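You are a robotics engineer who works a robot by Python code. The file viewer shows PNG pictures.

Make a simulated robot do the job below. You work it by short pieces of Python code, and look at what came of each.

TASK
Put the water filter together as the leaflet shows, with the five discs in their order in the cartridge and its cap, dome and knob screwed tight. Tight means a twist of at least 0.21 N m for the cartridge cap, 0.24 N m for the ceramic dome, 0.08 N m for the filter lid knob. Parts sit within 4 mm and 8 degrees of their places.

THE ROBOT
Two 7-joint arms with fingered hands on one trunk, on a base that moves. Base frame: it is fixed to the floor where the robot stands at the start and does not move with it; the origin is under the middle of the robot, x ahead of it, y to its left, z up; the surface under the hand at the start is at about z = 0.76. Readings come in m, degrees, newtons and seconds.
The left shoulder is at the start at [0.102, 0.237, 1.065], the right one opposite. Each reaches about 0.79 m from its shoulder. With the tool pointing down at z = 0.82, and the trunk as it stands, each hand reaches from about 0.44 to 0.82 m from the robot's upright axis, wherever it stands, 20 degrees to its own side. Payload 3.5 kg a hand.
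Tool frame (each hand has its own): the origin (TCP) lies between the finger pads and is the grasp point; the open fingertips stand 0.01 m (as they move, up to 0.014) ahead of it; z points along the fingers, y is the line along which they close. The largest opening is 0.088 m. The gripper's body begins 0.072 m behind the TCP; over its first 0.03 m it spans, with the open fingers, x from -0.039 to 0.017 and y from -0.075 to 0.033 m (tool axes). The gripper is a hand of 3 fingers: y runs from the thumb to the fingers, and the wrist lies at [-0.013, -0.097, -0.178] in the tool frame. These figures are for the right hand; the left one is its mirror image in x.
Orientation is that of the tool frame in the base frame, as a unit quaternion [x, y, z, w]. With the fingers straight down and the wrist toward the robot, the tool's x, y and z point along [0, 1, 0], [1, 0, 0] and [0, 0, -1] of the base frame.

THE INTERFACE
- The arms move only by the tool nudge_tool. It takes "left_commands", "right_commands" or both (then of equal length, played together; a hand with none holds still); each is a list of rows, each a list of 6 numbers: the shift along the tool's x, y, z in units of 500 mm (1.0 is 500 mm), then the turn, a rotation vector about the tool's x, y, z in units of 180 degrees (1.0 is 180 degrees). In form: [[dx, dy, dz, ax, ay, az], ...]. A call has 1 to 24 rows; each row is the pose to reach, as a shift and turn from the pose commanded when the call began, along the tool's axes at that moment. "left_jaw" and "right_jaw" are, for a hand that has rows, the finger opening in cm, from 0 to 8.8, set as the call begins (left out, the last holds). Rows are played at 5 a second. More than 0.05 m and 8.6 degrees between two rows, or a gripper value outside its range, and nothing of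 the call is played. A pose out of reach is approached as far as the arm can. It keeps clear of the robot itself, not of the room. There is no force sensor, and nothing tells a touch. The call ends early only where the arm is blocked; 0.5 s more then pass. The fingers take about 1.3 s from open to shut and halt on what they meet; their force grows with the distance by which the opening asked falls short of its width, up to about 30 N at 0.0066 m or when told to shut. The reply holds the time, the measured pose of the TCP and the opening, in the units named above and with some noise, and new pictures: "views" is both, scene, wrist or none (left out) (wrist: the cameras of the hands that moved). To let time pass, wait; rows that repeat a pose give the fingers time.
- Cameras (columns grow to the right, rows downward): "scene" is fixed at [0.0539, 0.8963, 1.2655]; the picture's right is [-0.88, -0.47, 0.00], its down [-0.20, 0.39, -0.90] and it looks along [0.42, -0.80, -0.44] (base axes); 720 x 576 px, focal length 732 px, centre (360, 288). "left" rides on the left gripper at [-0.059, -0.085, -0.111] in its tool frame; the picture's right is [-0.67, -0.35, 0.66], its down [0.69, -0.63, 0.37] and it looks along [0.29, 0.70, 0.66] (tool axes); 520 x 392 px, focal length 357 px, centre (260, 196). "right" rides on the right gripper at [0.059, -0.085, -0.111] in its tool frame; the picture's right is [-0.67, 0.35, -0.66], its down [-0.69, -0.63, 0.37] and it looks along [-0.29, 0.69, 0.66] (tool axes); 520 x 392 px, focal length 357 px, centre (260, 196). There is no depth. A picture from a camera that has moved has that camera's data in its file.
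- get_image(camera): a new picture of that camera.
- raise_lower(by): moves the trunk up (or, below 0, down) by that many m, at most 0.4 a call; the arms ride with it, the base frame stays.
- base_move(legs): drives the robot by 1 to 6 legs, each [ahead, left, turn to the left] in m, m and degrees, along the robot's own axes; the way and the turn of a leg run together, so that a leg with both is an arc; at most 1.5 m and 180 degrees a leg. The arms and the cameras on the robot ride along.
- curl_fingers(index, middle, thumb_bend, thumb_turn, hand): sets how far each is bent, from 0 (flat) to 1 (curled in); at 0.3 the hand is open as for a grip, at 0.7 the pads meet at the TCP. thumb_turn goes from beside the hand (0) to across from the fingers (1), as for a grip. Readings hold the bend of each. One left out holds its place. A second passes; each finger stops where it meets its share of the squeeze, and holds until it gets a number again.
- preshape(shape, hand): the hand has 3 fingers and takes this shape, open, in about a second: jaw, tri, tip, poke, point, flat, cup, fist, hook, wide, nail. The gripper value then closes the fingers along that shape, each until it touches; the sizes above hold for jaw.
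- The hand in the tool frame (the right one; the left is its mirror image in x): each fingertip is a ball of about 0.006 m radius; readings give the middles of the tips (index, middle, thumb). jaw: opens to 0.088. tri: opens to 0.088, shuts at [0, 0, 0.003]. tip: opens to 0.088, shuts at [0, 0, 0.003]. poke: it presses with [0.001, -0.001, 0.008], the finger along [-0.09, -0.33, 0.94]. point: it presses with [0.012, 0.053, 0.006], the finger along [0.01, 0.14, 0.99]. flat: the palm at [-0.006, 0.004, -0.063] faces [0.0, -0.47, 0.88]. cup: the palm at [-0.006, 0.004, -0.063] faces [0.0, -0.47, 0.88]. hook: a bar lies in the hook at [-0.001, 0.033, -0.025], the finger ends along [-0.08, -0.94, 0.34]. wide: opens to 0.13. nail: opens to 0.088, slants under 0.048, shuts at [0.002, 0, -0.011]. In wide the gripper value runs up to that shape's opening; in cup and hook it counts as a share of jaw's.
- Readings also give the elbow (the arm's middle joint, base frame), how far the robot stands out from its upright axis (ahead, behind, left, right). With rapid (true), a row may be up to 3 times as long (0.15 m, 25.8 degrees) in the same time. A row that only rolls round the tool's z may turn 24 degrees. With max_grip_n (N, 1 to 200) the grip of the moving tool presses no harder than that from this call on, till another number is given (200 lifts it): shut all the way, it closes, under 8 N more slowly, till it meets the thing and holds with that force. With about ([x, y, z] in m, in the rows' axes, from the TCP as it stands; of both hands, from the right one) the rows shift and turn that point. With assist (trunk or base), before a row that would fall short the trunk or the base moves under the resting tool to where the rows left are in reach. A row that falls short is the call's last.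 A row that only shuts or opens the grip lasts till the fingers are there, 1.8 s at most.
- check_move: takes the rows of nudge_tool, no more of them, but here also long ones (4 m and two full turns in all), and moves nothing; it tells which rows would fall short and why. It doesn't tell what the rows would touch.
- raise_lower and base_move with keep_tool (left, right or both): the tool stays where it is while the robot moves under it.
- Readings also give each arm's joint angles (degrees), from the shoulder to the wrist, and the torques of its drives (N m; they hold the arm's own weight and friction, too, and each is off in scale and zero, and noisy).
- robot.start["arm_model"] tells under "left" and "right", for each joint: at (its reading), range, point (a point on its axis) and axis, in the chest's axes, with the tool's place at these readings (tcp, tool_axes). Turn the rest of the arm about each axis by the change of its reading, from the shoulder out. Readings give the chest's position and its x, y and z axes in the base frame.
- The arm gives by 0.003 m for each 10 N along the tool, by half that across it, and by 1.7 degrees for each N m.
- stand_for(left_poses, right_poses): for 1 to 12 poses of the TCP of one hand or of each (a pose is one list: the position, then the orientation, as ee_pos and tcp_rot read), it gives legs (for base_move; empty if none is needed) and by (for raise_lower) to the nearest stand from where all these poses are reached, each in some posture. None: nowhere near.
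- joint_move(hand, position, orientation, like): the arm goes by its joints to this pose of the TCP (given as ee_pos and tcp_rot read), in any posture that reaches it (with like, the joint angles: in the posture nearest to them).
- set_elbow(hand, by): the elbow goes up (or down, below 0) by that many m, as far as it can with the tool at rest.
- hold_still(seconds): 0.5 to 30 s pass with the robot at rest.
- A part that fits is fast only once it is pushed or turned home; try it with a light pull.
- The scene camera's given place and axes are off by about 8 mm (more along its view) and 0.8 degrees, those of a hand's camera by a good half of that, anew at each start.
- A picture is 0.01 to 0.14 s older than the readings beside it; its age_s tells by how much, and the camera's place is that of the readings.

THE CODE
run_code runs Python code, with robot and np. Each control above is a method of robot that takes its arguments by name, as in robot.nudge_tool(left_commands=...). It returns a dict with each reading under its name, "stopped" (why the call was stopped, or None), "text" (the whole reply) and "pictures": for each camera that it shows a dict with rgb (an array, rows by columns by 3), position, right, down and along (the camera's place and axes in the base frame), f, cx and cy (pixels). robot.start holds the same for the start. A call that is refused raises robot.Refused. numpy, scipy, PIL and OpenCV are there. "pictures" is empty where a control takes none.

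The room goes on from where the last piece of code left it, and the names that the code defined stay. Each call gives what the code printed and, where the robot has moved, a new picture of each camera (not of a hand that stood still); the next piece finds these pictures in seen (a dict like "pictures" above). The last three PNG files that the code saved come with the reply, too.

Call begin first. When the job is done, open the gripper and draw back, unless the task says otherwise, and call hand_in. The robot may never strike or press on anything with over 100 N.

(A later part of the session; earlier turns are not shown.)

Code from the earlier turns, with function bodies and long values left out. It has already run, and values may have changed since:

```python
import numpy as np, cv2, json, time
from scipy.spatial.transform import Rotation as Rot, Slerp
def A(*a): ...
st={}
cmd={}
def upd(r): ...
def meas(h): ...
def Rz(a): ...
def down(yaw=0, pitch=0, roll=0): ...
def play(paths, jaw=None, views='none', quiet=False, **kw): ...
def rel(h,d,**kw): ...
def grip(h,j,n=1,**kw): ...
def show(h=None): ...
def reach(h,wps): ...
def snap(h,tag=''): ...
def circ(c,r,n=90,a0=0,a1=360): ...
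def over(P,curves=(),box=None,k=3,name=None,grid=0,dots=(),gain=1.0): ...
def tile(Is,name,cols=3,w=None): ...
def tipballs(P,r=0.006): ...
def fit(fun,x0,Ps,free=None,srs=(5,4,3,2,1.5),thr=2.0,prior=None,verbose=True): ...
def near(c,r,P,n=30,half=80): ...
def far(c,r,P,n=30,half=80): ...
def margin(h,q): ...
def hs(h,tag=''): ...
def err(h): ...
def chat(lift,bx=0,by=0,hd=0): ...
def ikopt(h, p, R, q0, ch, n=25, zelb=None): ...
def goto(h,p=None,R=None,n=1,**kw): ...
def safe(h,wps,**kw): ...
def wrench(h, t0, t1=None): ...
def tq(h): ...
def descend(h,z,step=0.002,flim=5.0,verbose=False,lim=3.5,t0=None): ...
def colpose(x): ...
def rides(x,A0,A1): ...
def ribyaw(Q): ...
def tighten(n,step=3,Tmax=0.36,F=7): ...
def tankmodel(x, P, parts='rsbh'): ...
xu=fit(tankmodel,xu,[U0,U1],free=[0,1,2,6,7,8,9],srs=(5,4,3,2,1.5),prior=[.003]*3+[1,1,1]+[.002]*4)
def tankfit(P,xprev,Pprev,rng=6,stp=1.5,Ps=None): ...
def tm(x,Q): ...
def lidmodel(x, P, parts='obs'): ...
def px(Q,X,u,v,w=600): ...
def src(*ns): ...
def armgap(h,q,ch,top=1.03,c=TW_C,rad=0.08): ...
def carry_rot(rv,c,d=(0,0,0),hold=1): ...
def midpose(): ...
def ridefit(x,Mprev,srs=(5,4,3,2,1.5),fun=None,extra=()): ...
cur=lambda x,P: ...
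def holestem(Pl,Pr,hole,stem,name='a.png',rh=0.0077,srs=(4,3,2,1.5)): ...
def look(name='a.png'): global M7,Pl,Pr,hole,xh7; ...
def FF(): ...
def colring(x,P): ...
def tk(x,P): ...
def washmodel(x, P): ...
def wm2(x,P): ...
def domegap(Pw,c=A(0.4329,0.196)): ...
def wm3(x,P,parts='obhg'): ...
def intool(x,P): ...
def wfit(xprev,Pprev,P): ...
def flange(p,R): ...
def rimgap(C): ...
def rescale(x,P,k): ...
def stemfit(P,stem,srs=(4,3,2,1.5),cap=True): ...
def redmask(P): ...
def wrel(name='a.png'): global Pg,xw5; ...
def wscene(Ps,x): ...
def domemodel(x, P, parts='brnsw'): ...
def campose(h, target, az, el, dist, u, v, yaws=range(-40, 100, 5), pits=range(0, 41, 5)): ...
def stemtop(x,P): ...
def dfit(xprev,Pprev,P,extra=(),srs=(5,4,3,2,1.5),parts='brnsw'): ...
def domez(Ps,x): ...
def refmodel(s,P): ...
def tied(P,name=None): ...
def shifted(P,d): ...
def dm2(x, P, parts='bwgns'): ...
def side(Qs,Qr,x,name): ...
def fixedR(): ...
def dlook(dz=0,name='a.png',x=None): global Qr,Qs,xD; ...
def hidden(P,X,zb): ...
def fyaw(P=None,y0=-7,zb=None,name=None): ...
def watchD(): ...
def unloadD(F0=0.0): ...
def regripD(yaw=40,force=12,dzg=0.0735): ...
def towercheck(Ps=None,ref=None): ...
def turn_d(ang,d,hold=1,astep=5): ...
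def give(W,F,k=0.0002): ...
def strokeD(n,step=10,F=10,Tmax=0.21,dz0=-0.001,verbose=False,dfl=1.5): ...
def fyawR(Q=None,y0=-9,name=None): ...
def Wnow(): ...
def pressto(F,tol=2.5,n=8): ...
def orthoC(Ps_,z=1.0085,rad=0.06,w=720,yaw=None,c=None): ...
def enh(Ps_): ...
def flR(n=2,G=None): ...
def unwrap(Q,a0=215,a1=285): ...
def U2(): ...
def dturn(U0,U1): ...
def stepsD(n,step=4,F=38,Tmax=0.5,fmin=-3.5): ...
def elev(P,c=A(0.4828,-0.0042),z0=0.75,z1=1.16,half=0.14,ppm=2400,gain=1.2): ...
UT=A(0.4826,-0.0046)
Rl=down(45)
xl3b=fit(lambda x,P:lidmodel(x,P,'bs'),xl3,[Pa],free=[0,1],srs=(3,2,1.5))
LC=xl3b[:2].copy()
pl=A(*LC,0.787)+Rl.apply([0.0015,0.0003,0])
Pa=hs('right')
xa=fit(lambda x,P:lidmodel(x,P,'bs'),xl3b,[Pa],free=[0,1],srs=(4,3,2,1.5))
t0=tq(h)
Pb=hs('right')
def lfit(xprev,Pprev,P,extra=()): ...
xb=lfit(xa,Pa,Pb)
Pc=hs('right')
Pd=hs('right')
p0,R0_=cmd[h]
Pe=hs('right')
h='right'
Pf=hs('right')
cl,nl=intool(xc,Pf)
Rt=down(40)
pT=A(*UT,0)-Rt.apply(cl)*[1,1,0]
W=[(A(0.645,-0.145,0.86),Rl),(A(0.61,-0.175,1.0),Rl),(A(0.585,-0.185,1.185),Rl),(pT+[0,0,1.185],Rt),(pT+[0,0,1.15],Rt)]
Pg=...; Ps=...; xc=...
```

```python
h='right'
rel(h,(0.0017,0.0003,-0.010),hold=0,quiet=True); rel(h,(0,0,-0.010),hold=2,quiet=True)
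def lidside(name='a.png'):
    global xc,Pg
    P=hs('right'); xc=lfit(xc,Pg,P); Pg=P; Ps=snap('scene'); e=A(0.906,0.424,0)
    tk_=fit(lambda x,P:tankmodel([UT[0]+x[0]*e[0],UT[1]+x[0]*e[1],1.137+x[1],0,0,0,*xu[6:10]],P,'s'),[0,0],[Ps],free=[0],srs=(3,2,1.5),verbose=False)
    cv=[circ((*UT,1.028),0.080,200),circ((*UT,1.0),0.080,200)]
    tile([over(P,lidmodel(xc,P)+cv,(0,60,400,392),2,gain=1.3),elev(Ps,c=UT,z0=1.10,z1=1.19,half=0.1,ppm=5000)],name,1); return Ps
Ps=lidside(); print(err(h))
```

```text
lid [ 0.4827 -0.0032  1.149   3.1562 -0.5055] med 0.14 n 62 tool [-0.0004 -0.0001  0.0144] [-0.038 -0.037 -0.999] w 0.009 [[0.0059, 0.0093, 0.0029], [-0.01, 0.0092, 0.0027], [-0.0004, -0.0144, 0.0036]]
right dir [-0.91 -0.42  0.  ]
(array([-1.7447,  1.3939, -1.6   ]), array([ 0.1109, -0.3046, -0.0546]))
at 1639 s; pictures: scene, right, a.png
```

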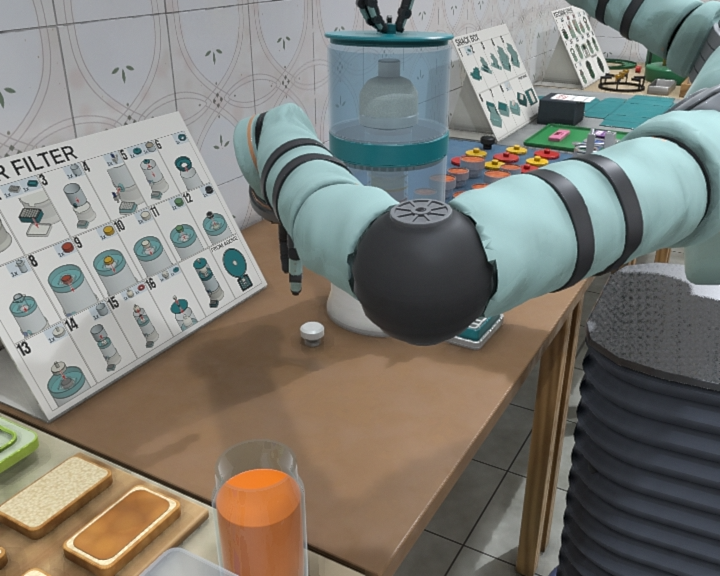

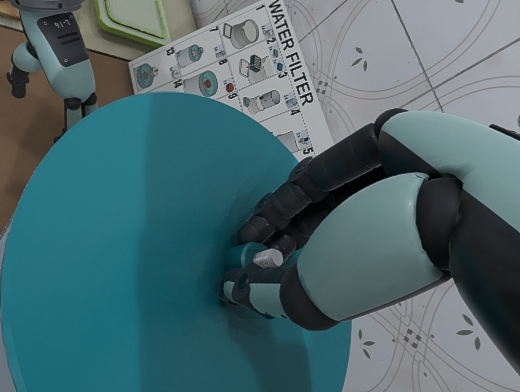

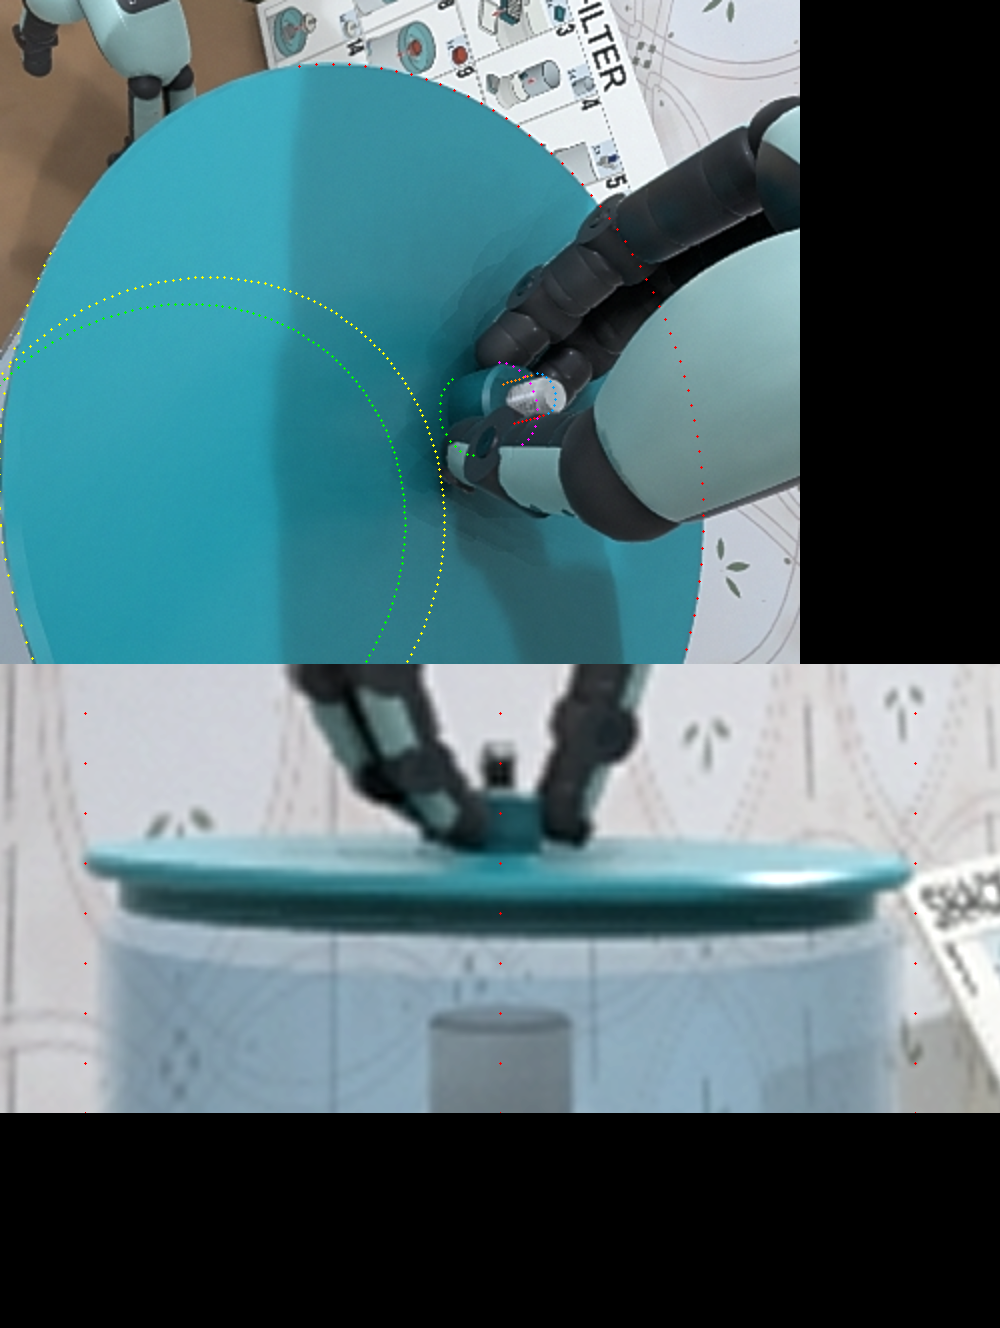

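```python
h='right'
def tiltabout(h,c,rv,d=(0,0,0),hold=2):
    Q=Rot.from_rotvec(np.radians(A(rv))); c=A(c); return play({h:[(c+A(d)+Q.apply(cmd[h][0]-c),Q*cmd[h][1])]*(1+hold)},quiet=True)
tiltabout(h,xc[:3],(-2.8,0.4,0),(-0.0003,-0.0007,-0.001))
Ps=lidside('a.png')
ok=descend(h,1.149,step=0.0015,flim=4,verbose=True)
Ps=lidside('b.png')
```

```text
lid [ 0.4827 -0.0044  1.1495  0.1067 -0.1293] med 0.13 n 61 tool [-0.0004 -0.0001  0.0145] [-0.037 -0.039 -0.999] w 0.009 [[0.0059, 0.0093, 0.0029], [-0.01, 0.0092, 0.0027], [-0.0004, -0.0144, 0.0036]]
right dir [-0.91 -0.42  0.  ]
  z 1.1625 m 1.1617 e [-1.4  0.2 -0.8] a [-0.13 -0.17 -0.05] F [-0. -0. -0.] w 0.009
  z 1.1610 m 1.1613 e [-1.   0.6  0.3] a [-0.13 -0.17 -0.05] F [ 1.2 -0.1  1. ] w 0.009
  z 1.1595 m 1.1592 e [-1.4  1.  -0.3] a [-0.13 -0.17 -0.05] F [0.1 2.4 0.1] w 0.0091
  z 1.1580 m 1.1585 e [-2.6  0.   0.5] a [-0.02 -0.22 -0.05] F [1.  4.6 3.1] w 0.0091
  z 1.1565 m 1.1583 e [-2.7  0.   1.8] a [-0.02 -0.22 -0.05] F [-0.5  0.4  2.7] w 0.009
  z 1.1550 m 1.1580 e [-2.6 -0.3  3. ] a [ 0.03 -0.37 -0.05] F [-0.6  0.1  7.5] w 0.0088
CONTACT z 1.1550 meas [ 0.4815 -0.0045  1.158 ] e [-2.6 -0.3  3. ] a [ 0.03 -0.37 -0.05] F [-0.6  0.1  7.5] T [-0.02  0.07 -0.  ]
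lid [ 0.4819 -0.005   1.1428 -1.9234 -1.8514] med 0.19 n 56 tool [-0.0001  0.0005  0.0152] [ 0.01  -0.035 -0.999] w 0.0088 [[0.0063, 0.0093, 0.0029], [-0.01, 0.0092, 0.0027], [0.0002, -0.0133, 0.003]]
right dir [-0.91 -0.42  0.  ]
at 1644 s; pictures: scene, right, a.png, b.png
```

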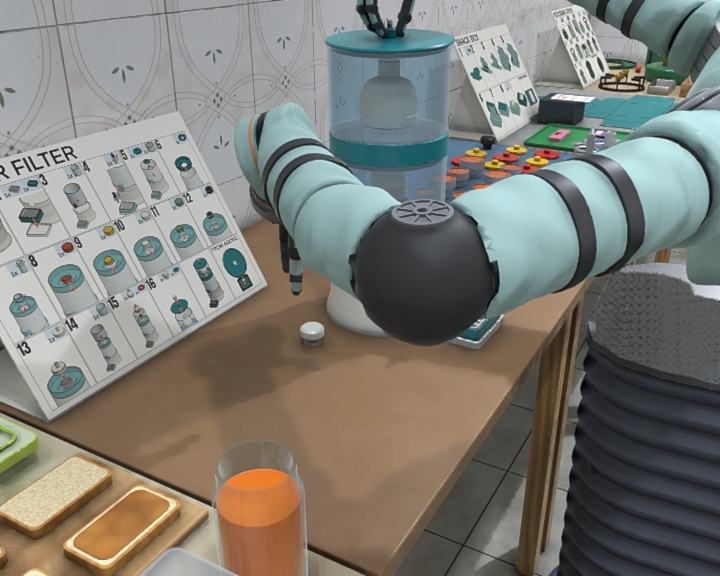

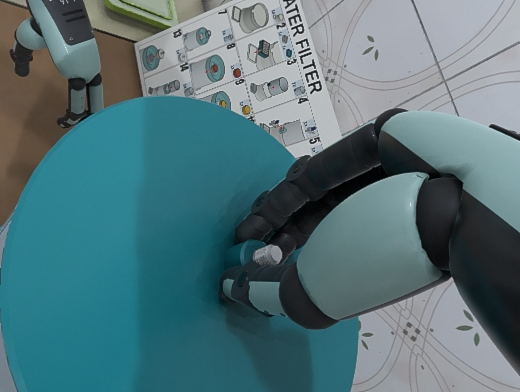

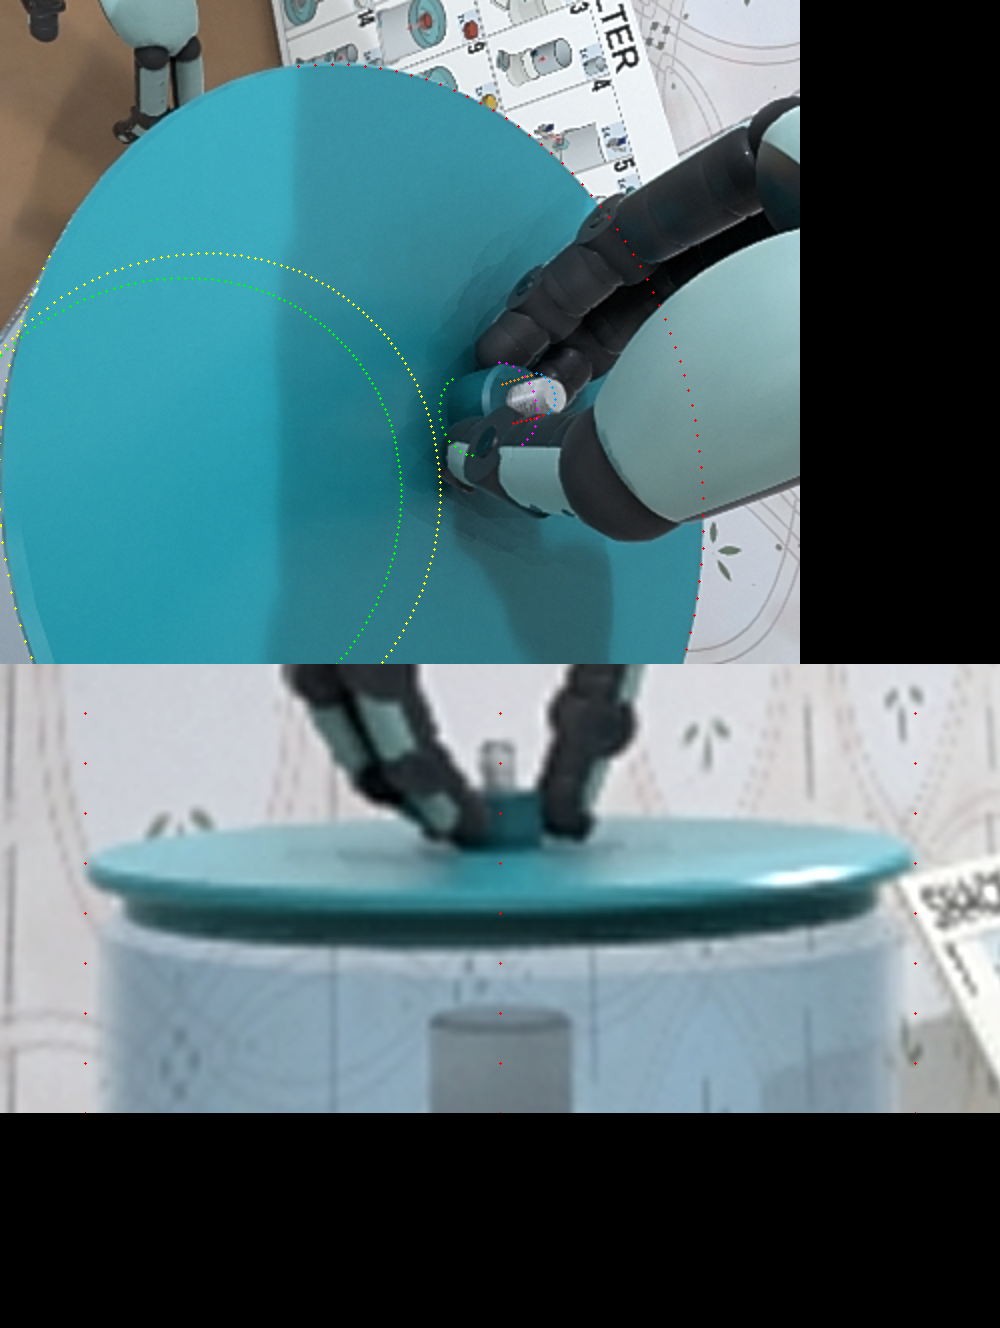

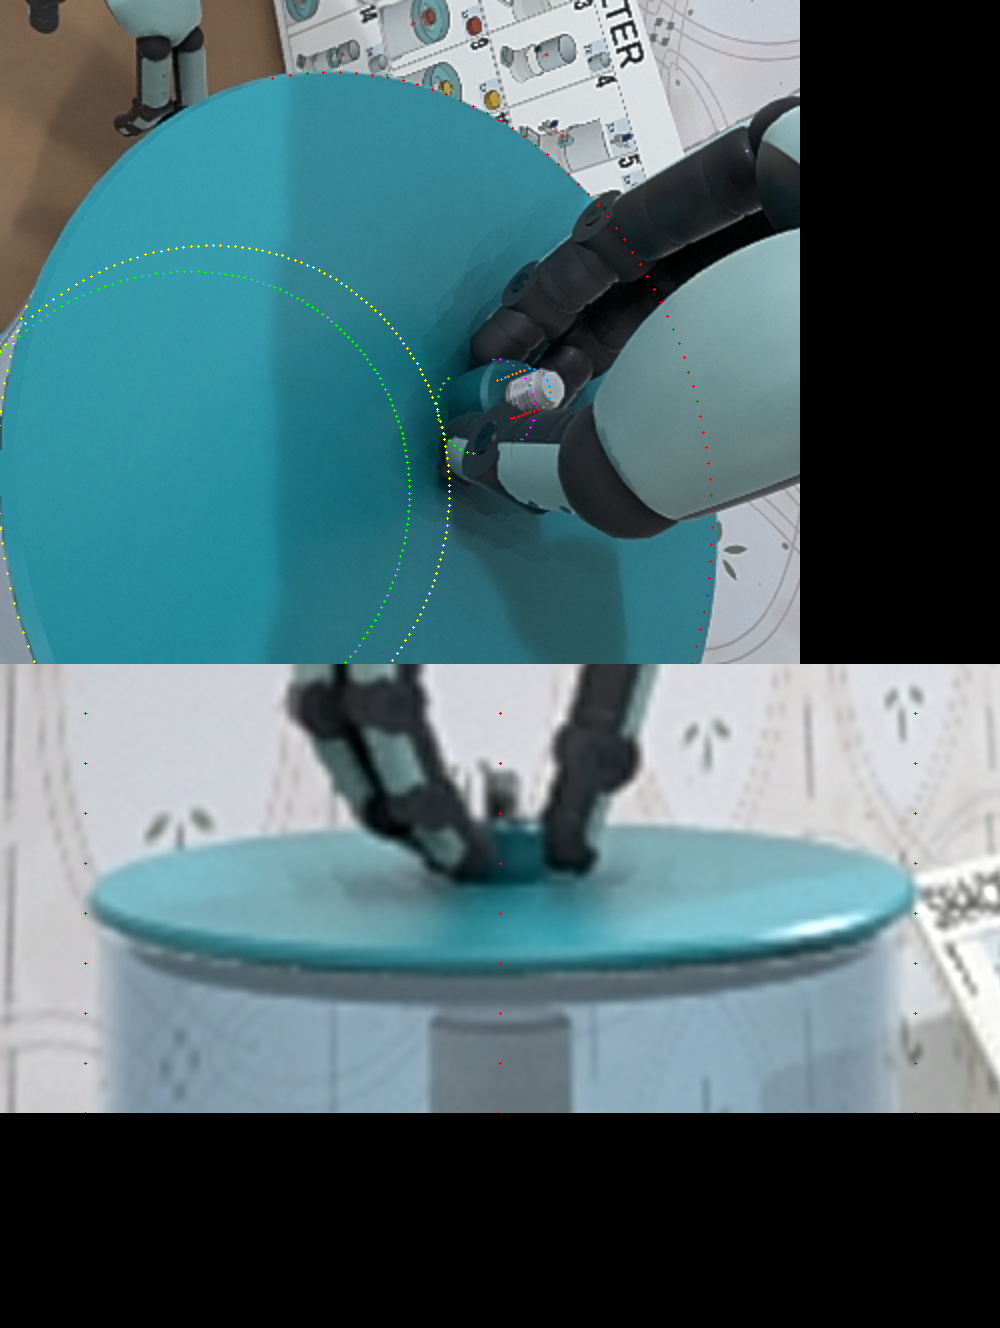

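```python
h='right'; t0=descend.t0
rel(h,(0,0,0.002),hold=1,quiet=True); print(wrench(h,t0)[:3].round(1))
for i in range(3):
    rel(h,(-0.0001,0.0011,-0.0003),hold=2,quiet=True); W=wrench(h,t0); print(W[:3].round(1),meas(h)[0].round(4),end=' ')
    P=hs('right'); xc=lfit(xc,Pg,P); Pg=P
    if xc[3]>-0.7: break
Ps=lidside('b.png')
```

```text
[1.9 2.4 5.4]
[3.2 2.5 1.9] [ 0.4825 -0.0026  1.1558] lid [ 0.4826 -0.0026  1.141  -0.9389 -1.1431] med 0.21 n 58 tool [0.0004 0.0006 0.0148] [-0.01  -0.039 -0.999] w 0.0087 [[0.0063, 0.0093, 0.0029], [-0.01, 0.0092, 0.0027], [0.0002, -0.0133, 0.003]]
[ 1.7 -0.1  0.1] [ 0.4832 -0.0038  1.1554] lid [ 0.4833 -0.0041  1.1408 -1.0516 -0.6977] med 0.18 n 61 tool [0.0002 0.0004 0.0146] [-0.014 -0.032 -0.999] w 0.0087 [[0.0063, 0.0093, 0.0029], [-0.01, 0.0092, 0.0027], [0.0002, -0.0133, 0.003]]
[1.8 1.5 0.9] [ 0.4826 -0.0021  1.1566] lid [ 0.4828 -0.0025  1.1419 -1.1767 -0.7802] med 0.11 n 59 tool [0.0001 0.0004 0.0147] [-0.011 -0.031 -0.999] w 0.0087 [[0.0063, 0.0093, 0.0029], [-0.01, 0.0092, 0.0027], [0.0002, -0.0133, 0.003]]
lid [ 0.4827 -0.0027  1.1421 -1.1013 -0.4842] med 0.11 n 57 tool [-0.      0.0002  0.0145] [-0.016 -0.028 -0.999] w 0.0087 [[0.0063, 0.0093, 0.0029], [-0.01, 0.0092, 0.0027], [0.0002, -0.0133, 0.003]]
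right dir [-0.91 -0.42  0.  ]
at 1647 s; pictures: scene, right, b.png
```

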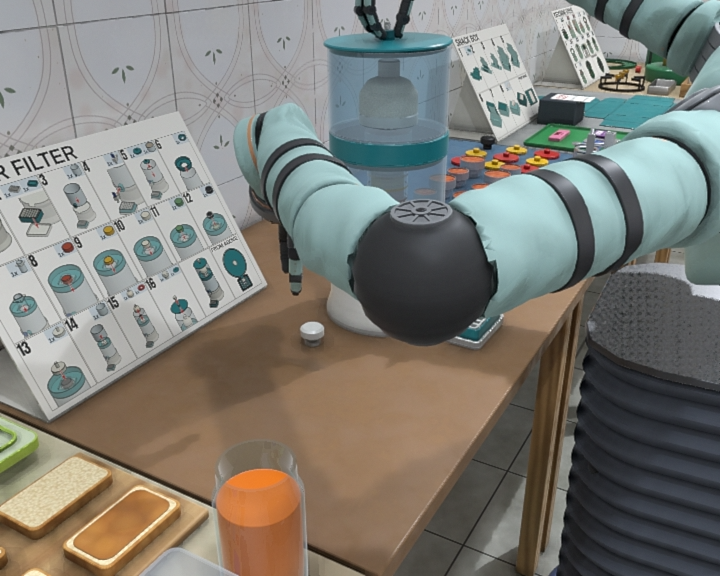

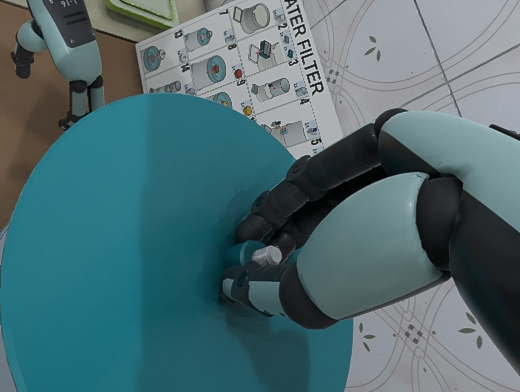

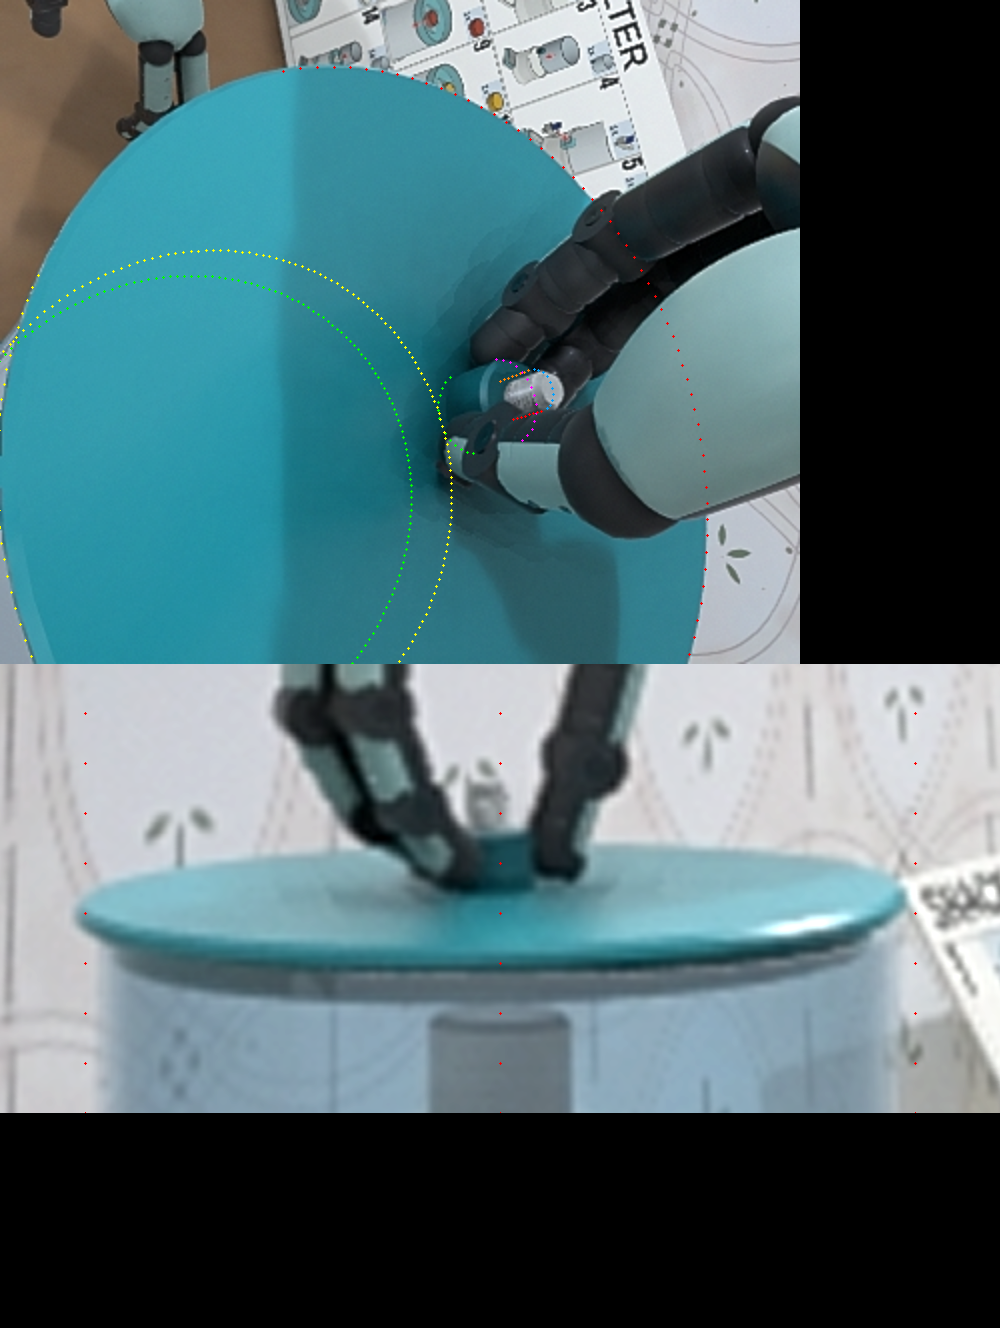

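```python
h='right'
rel(h,(-0.0009,-0.0007,-0.0005),hold=2,quiet=True)
ok=descend(h,1.146,step=0.0012,flim=9,verbose=True,t0=t0,lim=6)
Ps=lidside('b.png')
```

```text
z 1.1544 m 1.1553 e [-0.8 -1.5  0.9] a [-0.02 -0.22 -0.05] F [1.4 1.7 1.4] w 0.0087
  z 1.1532 m 1.1550 e [-0.9 -1.4  1.8] a [ 0.08 -0.27 -0.05] F [ 1.9 -1.2  3.1] w 0.0087
  z 1.1520 m 1.1536 e [-2.4 -2.5  1.6] a [ 0.03 -0.37 -0.05] F [3.4 0.9 8.6] w 0.0087
  z 1.1508 m 1.1534 e [-2.4 -2.5  2.6] a [ 0.13 -0.42 -0.04] F [ 3.  -1.   8.3] w 0.0088
  z 1.1496 m 1.1533 e [-2.2 -2.5  3.7] a [ 0.18 -0.32 -0.05] F [-0.3 -1.3 10.2] w 0.0088
CONTACT z 1.1496 meas [ 0.4807 -0.0041  1.1533] e [-2.2 -2.5  3.7] a [ 0.18 -0.32 -0.05] F [-0.3 -1.3 10.2] T [ 0.24 -0.32 -0.08]
lid [ 0.4806 -0.0035  1.1394 -0.9285 -1.5407] med 0.16 n 52 tool [0.0009 0.0007 0.0139] [-0.004 -0.041 -0.999] w 0.0088 [[0.0063, 0.0093, 0.0029], [-0.01, 0.0092, 0.0027], [0.0003, -0.0132, 0.003]]
right dir [-0.91 -0.42  0.  ]
at 1650 s; pictures: scene, b.png
```

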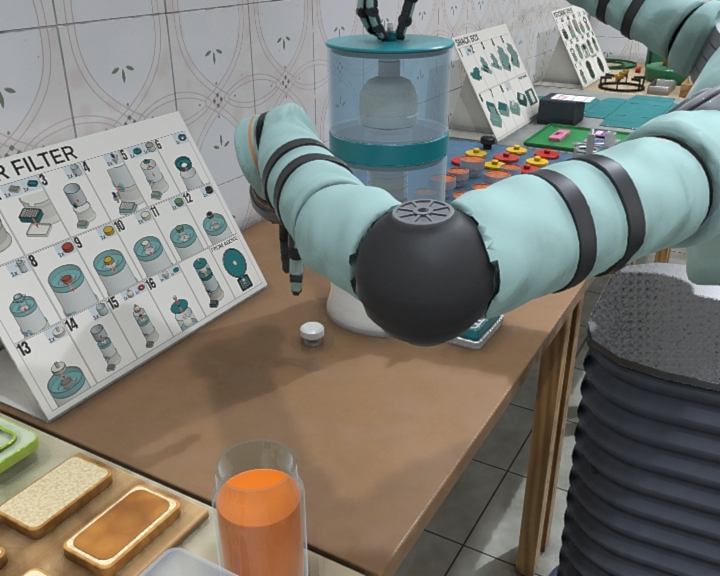

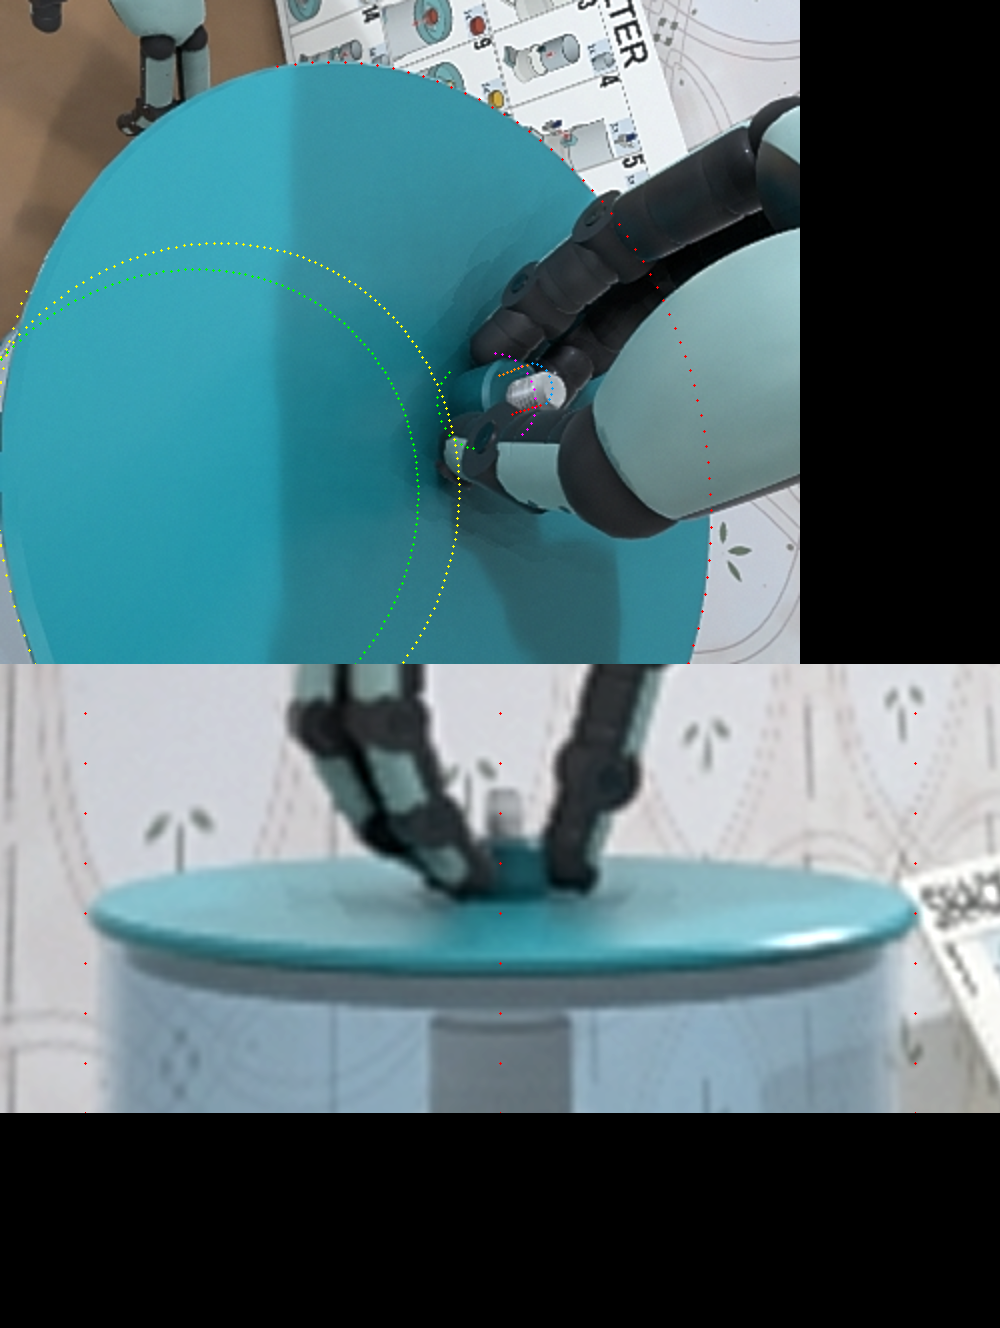

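```python
h='right'
rel(h,(0,0,0.0035),hold=1,quiet=True); grip(h,3.5,2); rel(h,(0,0,0.04),step=0.012,hold=1,quiet=True)
P=hs('right'); x0=np.array(xc); x0[2:5]=(1.1395,0,0)
xL=fit(lidmodel,x0,[P],free=[0,1],srs=(5,3,2,1.5)); xL2=fit(lambda x,P:lidmodel(x,P,'bs'),xL,[P],free=[0,1],srs=(3,2,1.5))
Ps=snap('scene')
KC=A(0.528,0.137)
goto('left',A(*KC,0.84),down(-65))
Pk=hs('left'); Ps2=snap('scene')
cv=[circ((*KC,0.782),0.016,40),circ((*KC,0.772),0.016,40),circ((*KC,0.759),0.011,40)]
tile([over(P,lidmodel(xL,P),(0,60,400,392),2,gain=1.3),elev(Ps,c=UT,z0=1.07,z1=1.2,half=0.1,ppm=4000),over(Pk,cv,(290,220,410,340),6),over(Ps,cv,(285,305,340,360),13)],'a.png',2); show('left')
```

```text
off right [-1.6563 -2.1871  1.8788] [ 0.1832 -0.3189 -0.0474]
   n 61 med 0.35 [ 0.4822 -0.0032  1.1395  0.      0.     -4.8825  0.0829  0.003   0.0088  0.0107  0.0041  0.0213]
   n 37 med 0.36 [ 0.482  -0.0032  1.1395  0.      0.     -4.8825  0.0829  0.003   0.0088  0.0107  0.0041  0.0213]
right dir [-0.91 -0.42  0.  ]
left p [0.5285 0.1361 0.8414] err mm [ 0.5 -0.9  1.4] aerr [ 0.05 -0.22  0.18] w 0.0484 q [61.3, 58.0, -47.6, 98.1, 104.3, -68.3, -1.5] elb [0.2834, 0.4242, 1.0129]
at 1656 s; pictures: scene, right, left, a.png
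```

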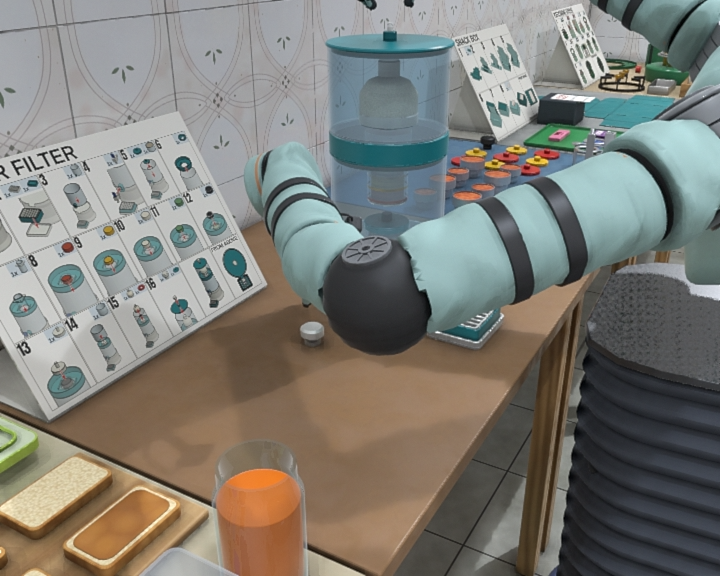

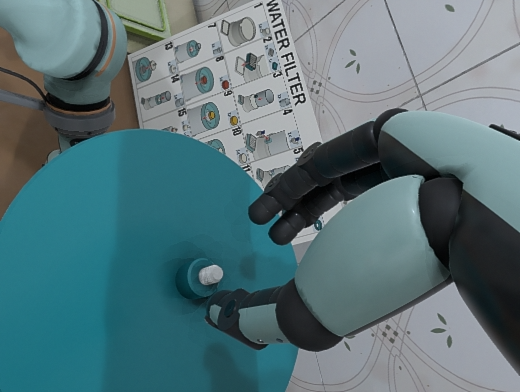

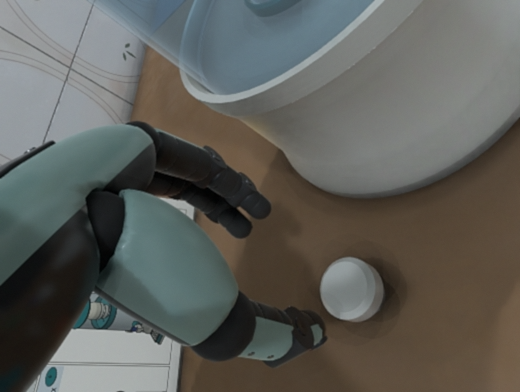

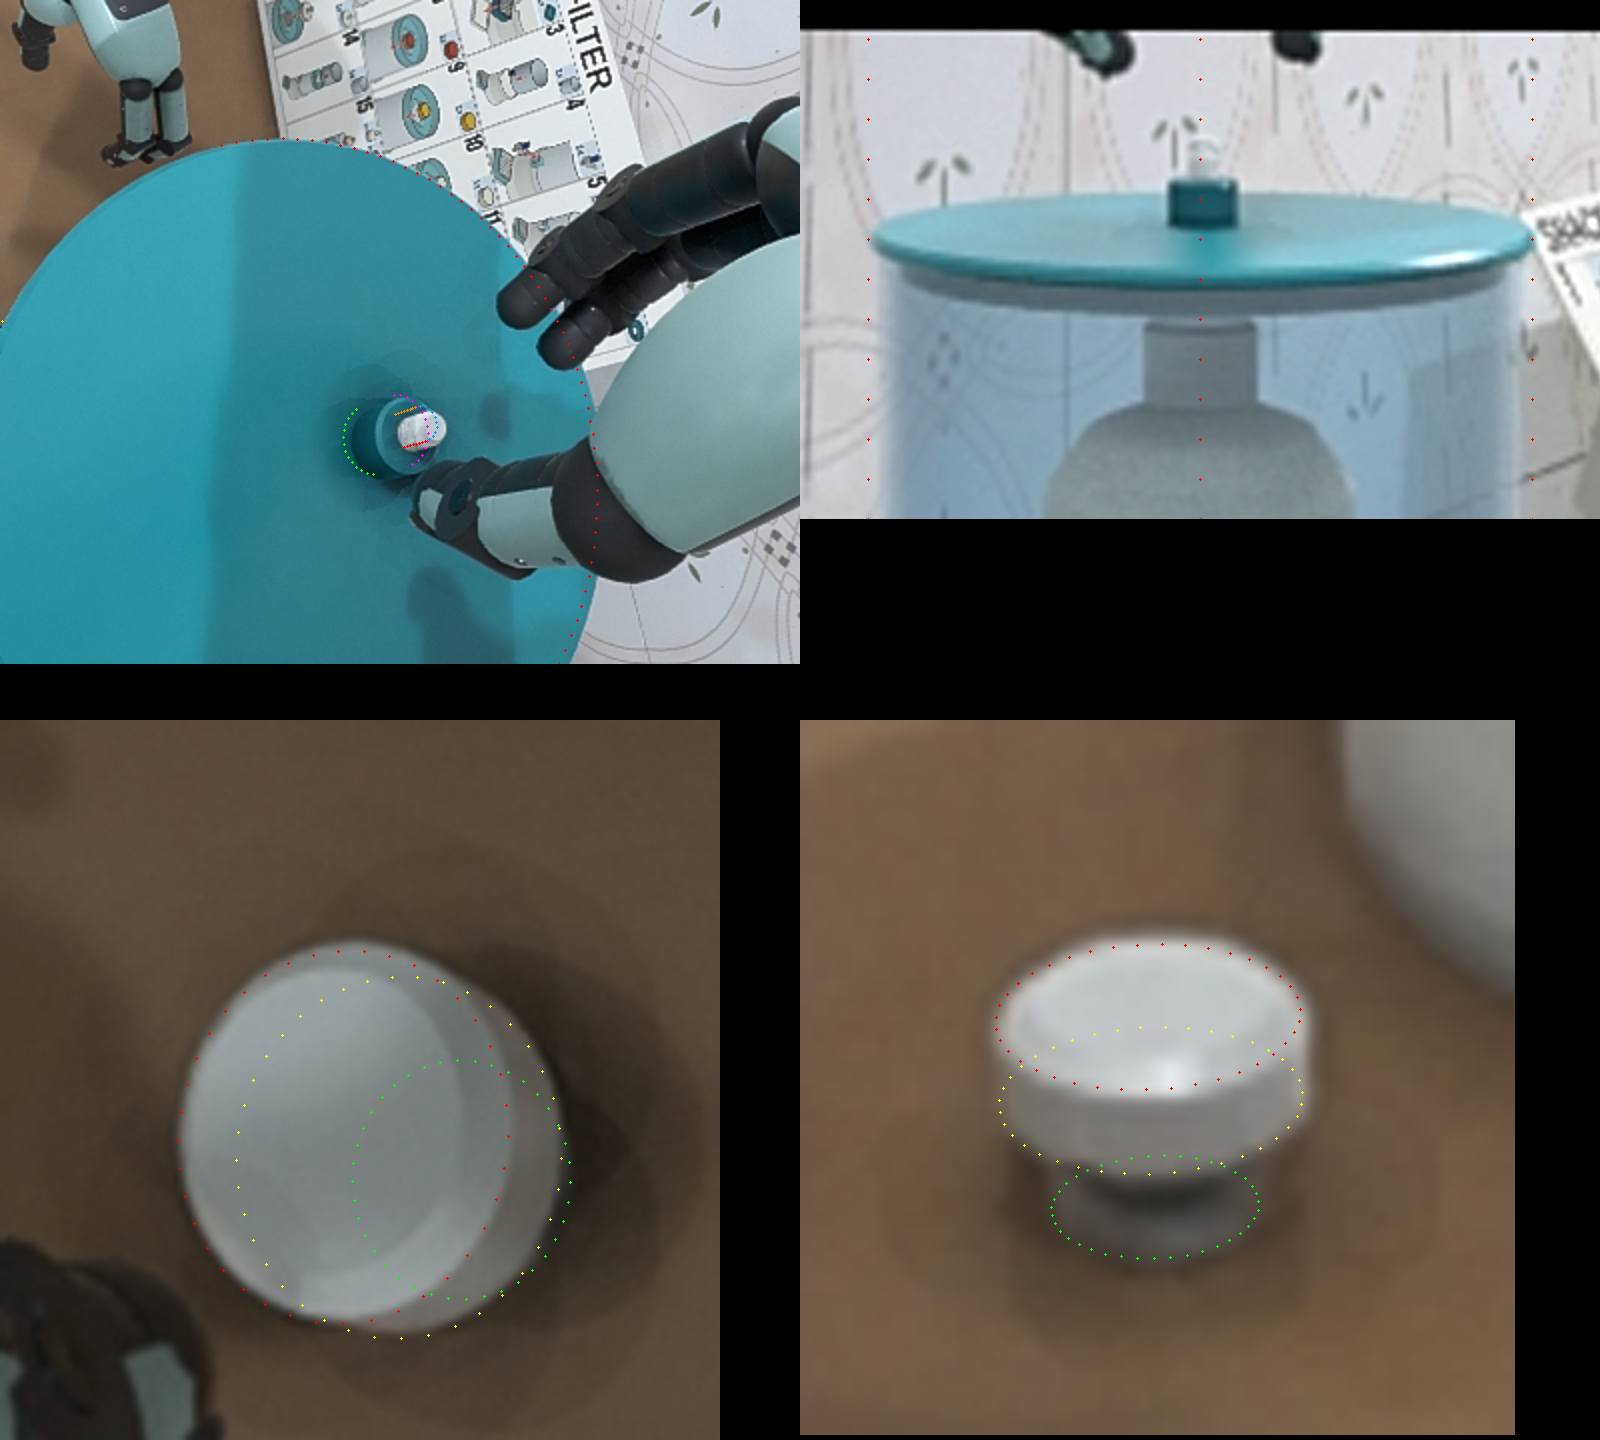

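```python
def knobmodel(x,P,parts='tbs'): # cx cy zbottom rx ry yaw | rhead z0 z1 rfoot
    c,R=colpose(x); rh,z0,z1,rf=x[6:10]; cam=R.inv().apply(P['position']-c); Q={'position':cam}; a=np.arctan2(cam[1],cam[0]); D=np.hypot(cam[0],cam[1]); out=[]
    if 't' in parts: out.append(far((0,0,z1),rh,Q,30,88))
    if 'b' in parts: out.append(near((0,0,z0),rh,Q,24,75))
    if 'f' in parts: out.append(near((0,0,0),rf,Q,16,70))
    if 's' in parts:
        for s_ in(-1,1):
            b=a+s_*np.arccos(min(.99,rh/D)); e_=A(np.cos(b),np.sin(b),0)*rh; out.append(np.linspace(e_+A(0,0,z0+0.001),e_+A(0,0,z1-0.001),7))
    return [c+R.apply(o) for o in out]
xk=fit(knobmodel,[*KC,0.759,0,0,0,0.016,0.013,0.022,0.011],[Pk],free=[0,1,6,7],srs=(4,3,2,1.5),prior=[.003,.003,1,1,1,1,.001,.002,.002,1])
KC=xk[:2].copy(); KA=A(0.4824,-0.0044)
for bx,by,L in [(-0.02,-0.012,0.15),(-0.04,-0.012,0.15),(-0.04,-0.012,0.18),(-0.06,-0.012,0.15)]:
    ch=chat(L,bx,by); res={}
    for seq in (list(range(-30,61,10)),list(range(-30,-141,-10))):
        q=A(80,45,-50,85,120,-100,50)
        for y in seq:
            q,ok=ikopt('left',A(*KA,1.178),down(y),q,ch,n=8)
            if not ok: break
            res[y]=(int(margin('left',q).min()),int(q[3]))
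    q,ok=ikopt('left',A(*KC,0.779),down(-60),A(st['left_joint angles']),ch,n=8)
    print(bx,by,L,'pick',ok,int(q[3]),[(y,*res[y]) for y in sorted(res) if y%20==0])
```

```text
n 78 med 0.13 [0.528  0.1362 0.759  0.     0.     0.     0.0162 0.0129 0.022  0.011 ]
-0.02 -0.012 0.15 pick True 60 [(-120, 15, 57), (-100, 30, 71), (-80, 42, 83), (-60, 51, 92), (-40, 45, 98), (-20, 43, 100), (0, 44, 99), (20, 38, 93), (40, 26, 84), (60, 14, 73)]
-0.04 -0.012 0.15 pick True 51 [(-120, 17, 47), (-100, 31, 63), (-80, 43, 76), (-60, 52, 86), (-40, 50, 93), (-20, 48, 95), (0, 49, 94), (20, 41, 88), (40, 27, 79), (60, 15, 67)]
-0.04 -0.012 0.18 pick True 35 [(-120, 21, 46), (-100, 34, 63), (-80, 45, 76), (-60, 55, 86), (-40, 51, 92), (-20, 48, 95), (0, 49, 94), (20, 41, 88), (40, 27, 79), (60, 16, 66)]
-0.06 -0.012 0.15 pick True 40 [(-120, 21, 33), (-100, 32, 55), (-80, 43, 69), (-60, 52, 80), (-40, 56, 87), (-20, 53, 90), (0, 54, 89), (20, 44, 83), (40, 29, 73), (60, 17, 60)]
at 1656 s; pictures: none, as the robot has not moved
```

```python
for n in ['down','move','rel','grip','goto','safe','descend','step_turn','turn_d','give','Wnow','pressto','rec','base_at','yawof','campose','strokeD','stepsD','regripD','knobmodel','wrench','wrench2','elev','over','hs','snap']:
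    try:
        print(src(n))
    except Exception as e:
        print(n,'ERR',e)
show()
```

```text
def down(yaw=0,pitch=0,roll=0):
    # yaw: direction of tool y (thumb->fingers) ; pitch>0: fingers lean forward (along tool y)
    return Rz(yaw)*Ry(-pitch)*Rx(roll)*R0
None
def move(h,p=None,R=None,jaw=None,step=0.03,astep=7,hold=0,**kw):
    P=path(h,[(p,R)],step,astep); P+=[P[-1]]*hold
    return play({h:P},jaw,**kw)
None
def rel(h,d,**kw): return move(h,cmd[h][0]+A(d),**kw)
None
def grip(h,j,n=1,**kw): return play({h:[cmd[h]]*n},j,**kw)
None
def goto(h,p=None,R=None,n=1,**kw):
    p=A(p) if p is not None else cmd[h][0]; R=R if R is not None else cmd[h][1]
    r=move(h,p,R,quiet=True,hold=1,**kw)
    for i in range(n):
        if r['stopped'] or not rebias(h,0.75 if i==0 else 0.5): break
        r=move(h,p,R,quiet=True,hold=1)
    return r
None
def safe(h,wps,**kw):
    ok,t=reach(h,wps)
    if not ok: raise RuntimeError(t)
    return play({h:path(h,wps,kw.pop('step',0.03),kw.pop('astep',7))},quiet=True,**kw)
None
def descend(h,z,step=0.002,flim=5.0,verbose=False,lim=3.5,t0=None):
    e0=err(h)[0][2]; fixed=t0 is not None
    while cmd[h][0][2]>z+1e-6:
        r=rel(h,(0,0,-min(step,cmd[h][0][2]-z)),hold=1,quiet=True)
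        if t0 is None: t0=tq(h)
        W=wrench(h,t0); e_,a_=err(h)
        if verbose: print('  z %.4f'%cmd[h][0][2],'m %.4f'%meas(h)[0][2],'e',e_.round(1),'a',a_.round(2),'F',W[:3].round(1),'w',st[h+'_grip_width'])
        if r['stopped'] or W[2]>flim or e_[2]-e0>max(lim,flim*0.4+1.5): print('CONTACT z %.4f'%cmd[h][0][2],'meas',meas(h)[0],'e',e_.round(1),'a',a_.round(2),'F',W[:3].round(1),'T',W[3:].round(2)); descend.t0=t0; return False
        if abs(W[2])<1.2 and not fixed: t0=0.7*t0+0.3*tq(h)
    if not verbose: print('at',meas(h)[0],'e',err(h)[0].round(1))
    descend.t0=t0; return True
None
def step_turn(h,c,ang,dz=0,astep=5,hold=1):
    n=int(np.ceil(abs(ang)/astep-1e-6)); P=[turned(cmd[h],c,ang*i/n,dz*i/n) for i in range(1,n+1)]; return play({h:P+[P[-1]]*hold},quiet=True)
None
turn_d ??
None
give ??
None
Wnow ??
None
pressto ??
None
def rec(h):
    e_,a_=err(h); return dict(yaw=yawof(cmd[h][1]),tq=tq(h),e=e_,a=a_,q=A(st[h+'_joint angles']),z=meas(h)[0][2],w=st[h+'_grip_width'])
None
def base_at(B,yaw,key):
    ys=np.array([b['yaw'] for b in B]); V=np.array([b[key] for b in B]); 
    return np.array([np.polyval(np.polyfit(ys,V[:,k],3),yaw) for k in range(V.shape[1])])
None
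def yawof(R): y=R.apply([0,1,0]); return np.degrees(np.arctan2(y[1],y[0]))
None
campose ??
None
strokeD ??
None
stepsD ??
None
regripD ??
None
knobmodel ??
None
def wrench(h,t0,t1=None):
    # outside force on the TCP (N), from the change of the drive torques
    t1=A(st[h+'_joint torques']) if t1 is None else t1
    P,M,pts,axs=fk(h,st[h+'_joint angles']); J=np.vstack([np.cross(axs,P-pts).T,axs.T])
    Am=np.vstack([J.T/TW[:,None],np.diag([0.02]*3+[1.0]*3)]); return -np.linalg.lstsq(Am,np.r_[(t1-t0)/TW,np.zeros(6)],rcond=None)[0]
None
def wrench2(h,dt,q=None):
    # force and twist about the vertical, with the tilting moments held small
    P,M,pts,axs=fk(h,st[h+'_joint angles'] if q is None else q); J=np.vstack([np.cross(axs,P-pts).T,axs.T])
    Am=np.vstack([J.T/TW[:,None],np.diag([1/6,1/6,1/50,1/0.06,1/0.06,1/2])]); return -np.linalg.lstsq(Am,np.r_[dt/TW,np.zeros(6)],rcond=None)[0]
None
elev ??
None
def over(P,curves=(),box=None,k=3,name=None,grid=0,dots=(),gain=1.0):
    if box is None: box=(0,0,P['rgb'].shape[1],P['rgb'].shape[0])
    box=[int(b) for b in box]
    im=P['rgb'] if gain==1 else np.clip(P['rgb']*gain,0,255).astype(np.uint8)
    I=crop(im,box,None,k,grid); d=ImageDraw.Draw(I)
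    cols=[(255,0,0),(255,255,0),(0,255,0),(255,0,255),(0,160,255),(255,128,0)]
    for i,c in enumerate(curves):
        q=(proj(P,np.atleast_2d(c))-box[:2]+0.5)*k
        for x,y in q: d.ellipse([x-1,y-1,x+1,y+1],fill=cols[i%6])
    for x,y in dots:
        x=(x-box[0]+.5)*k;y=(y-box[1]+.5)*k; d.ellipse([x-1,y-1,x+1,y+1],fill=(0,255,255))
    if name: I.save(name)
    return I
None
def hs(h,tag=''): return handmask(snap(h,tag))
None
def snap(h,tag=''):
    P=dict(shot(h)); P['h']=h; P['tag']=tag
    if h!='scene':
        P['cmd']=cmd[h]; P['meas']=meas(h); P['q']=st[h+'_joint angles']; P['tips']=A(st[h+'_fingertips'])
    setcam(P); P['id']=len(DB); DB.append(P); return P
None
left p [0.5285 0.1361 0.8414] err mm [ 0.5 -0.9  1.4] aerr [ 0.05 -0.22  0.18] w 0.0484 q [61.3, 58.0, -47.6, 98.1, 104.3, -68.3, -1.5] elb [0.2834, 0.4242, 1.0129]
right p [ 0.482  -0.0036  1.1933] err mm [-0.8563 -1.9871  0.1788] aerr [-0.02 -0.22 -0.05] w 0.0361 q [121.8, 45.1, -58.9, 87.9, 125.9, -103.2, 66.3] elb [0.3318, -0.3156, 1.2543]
at 1656 s; pictures: none, as the robot has not moved
```

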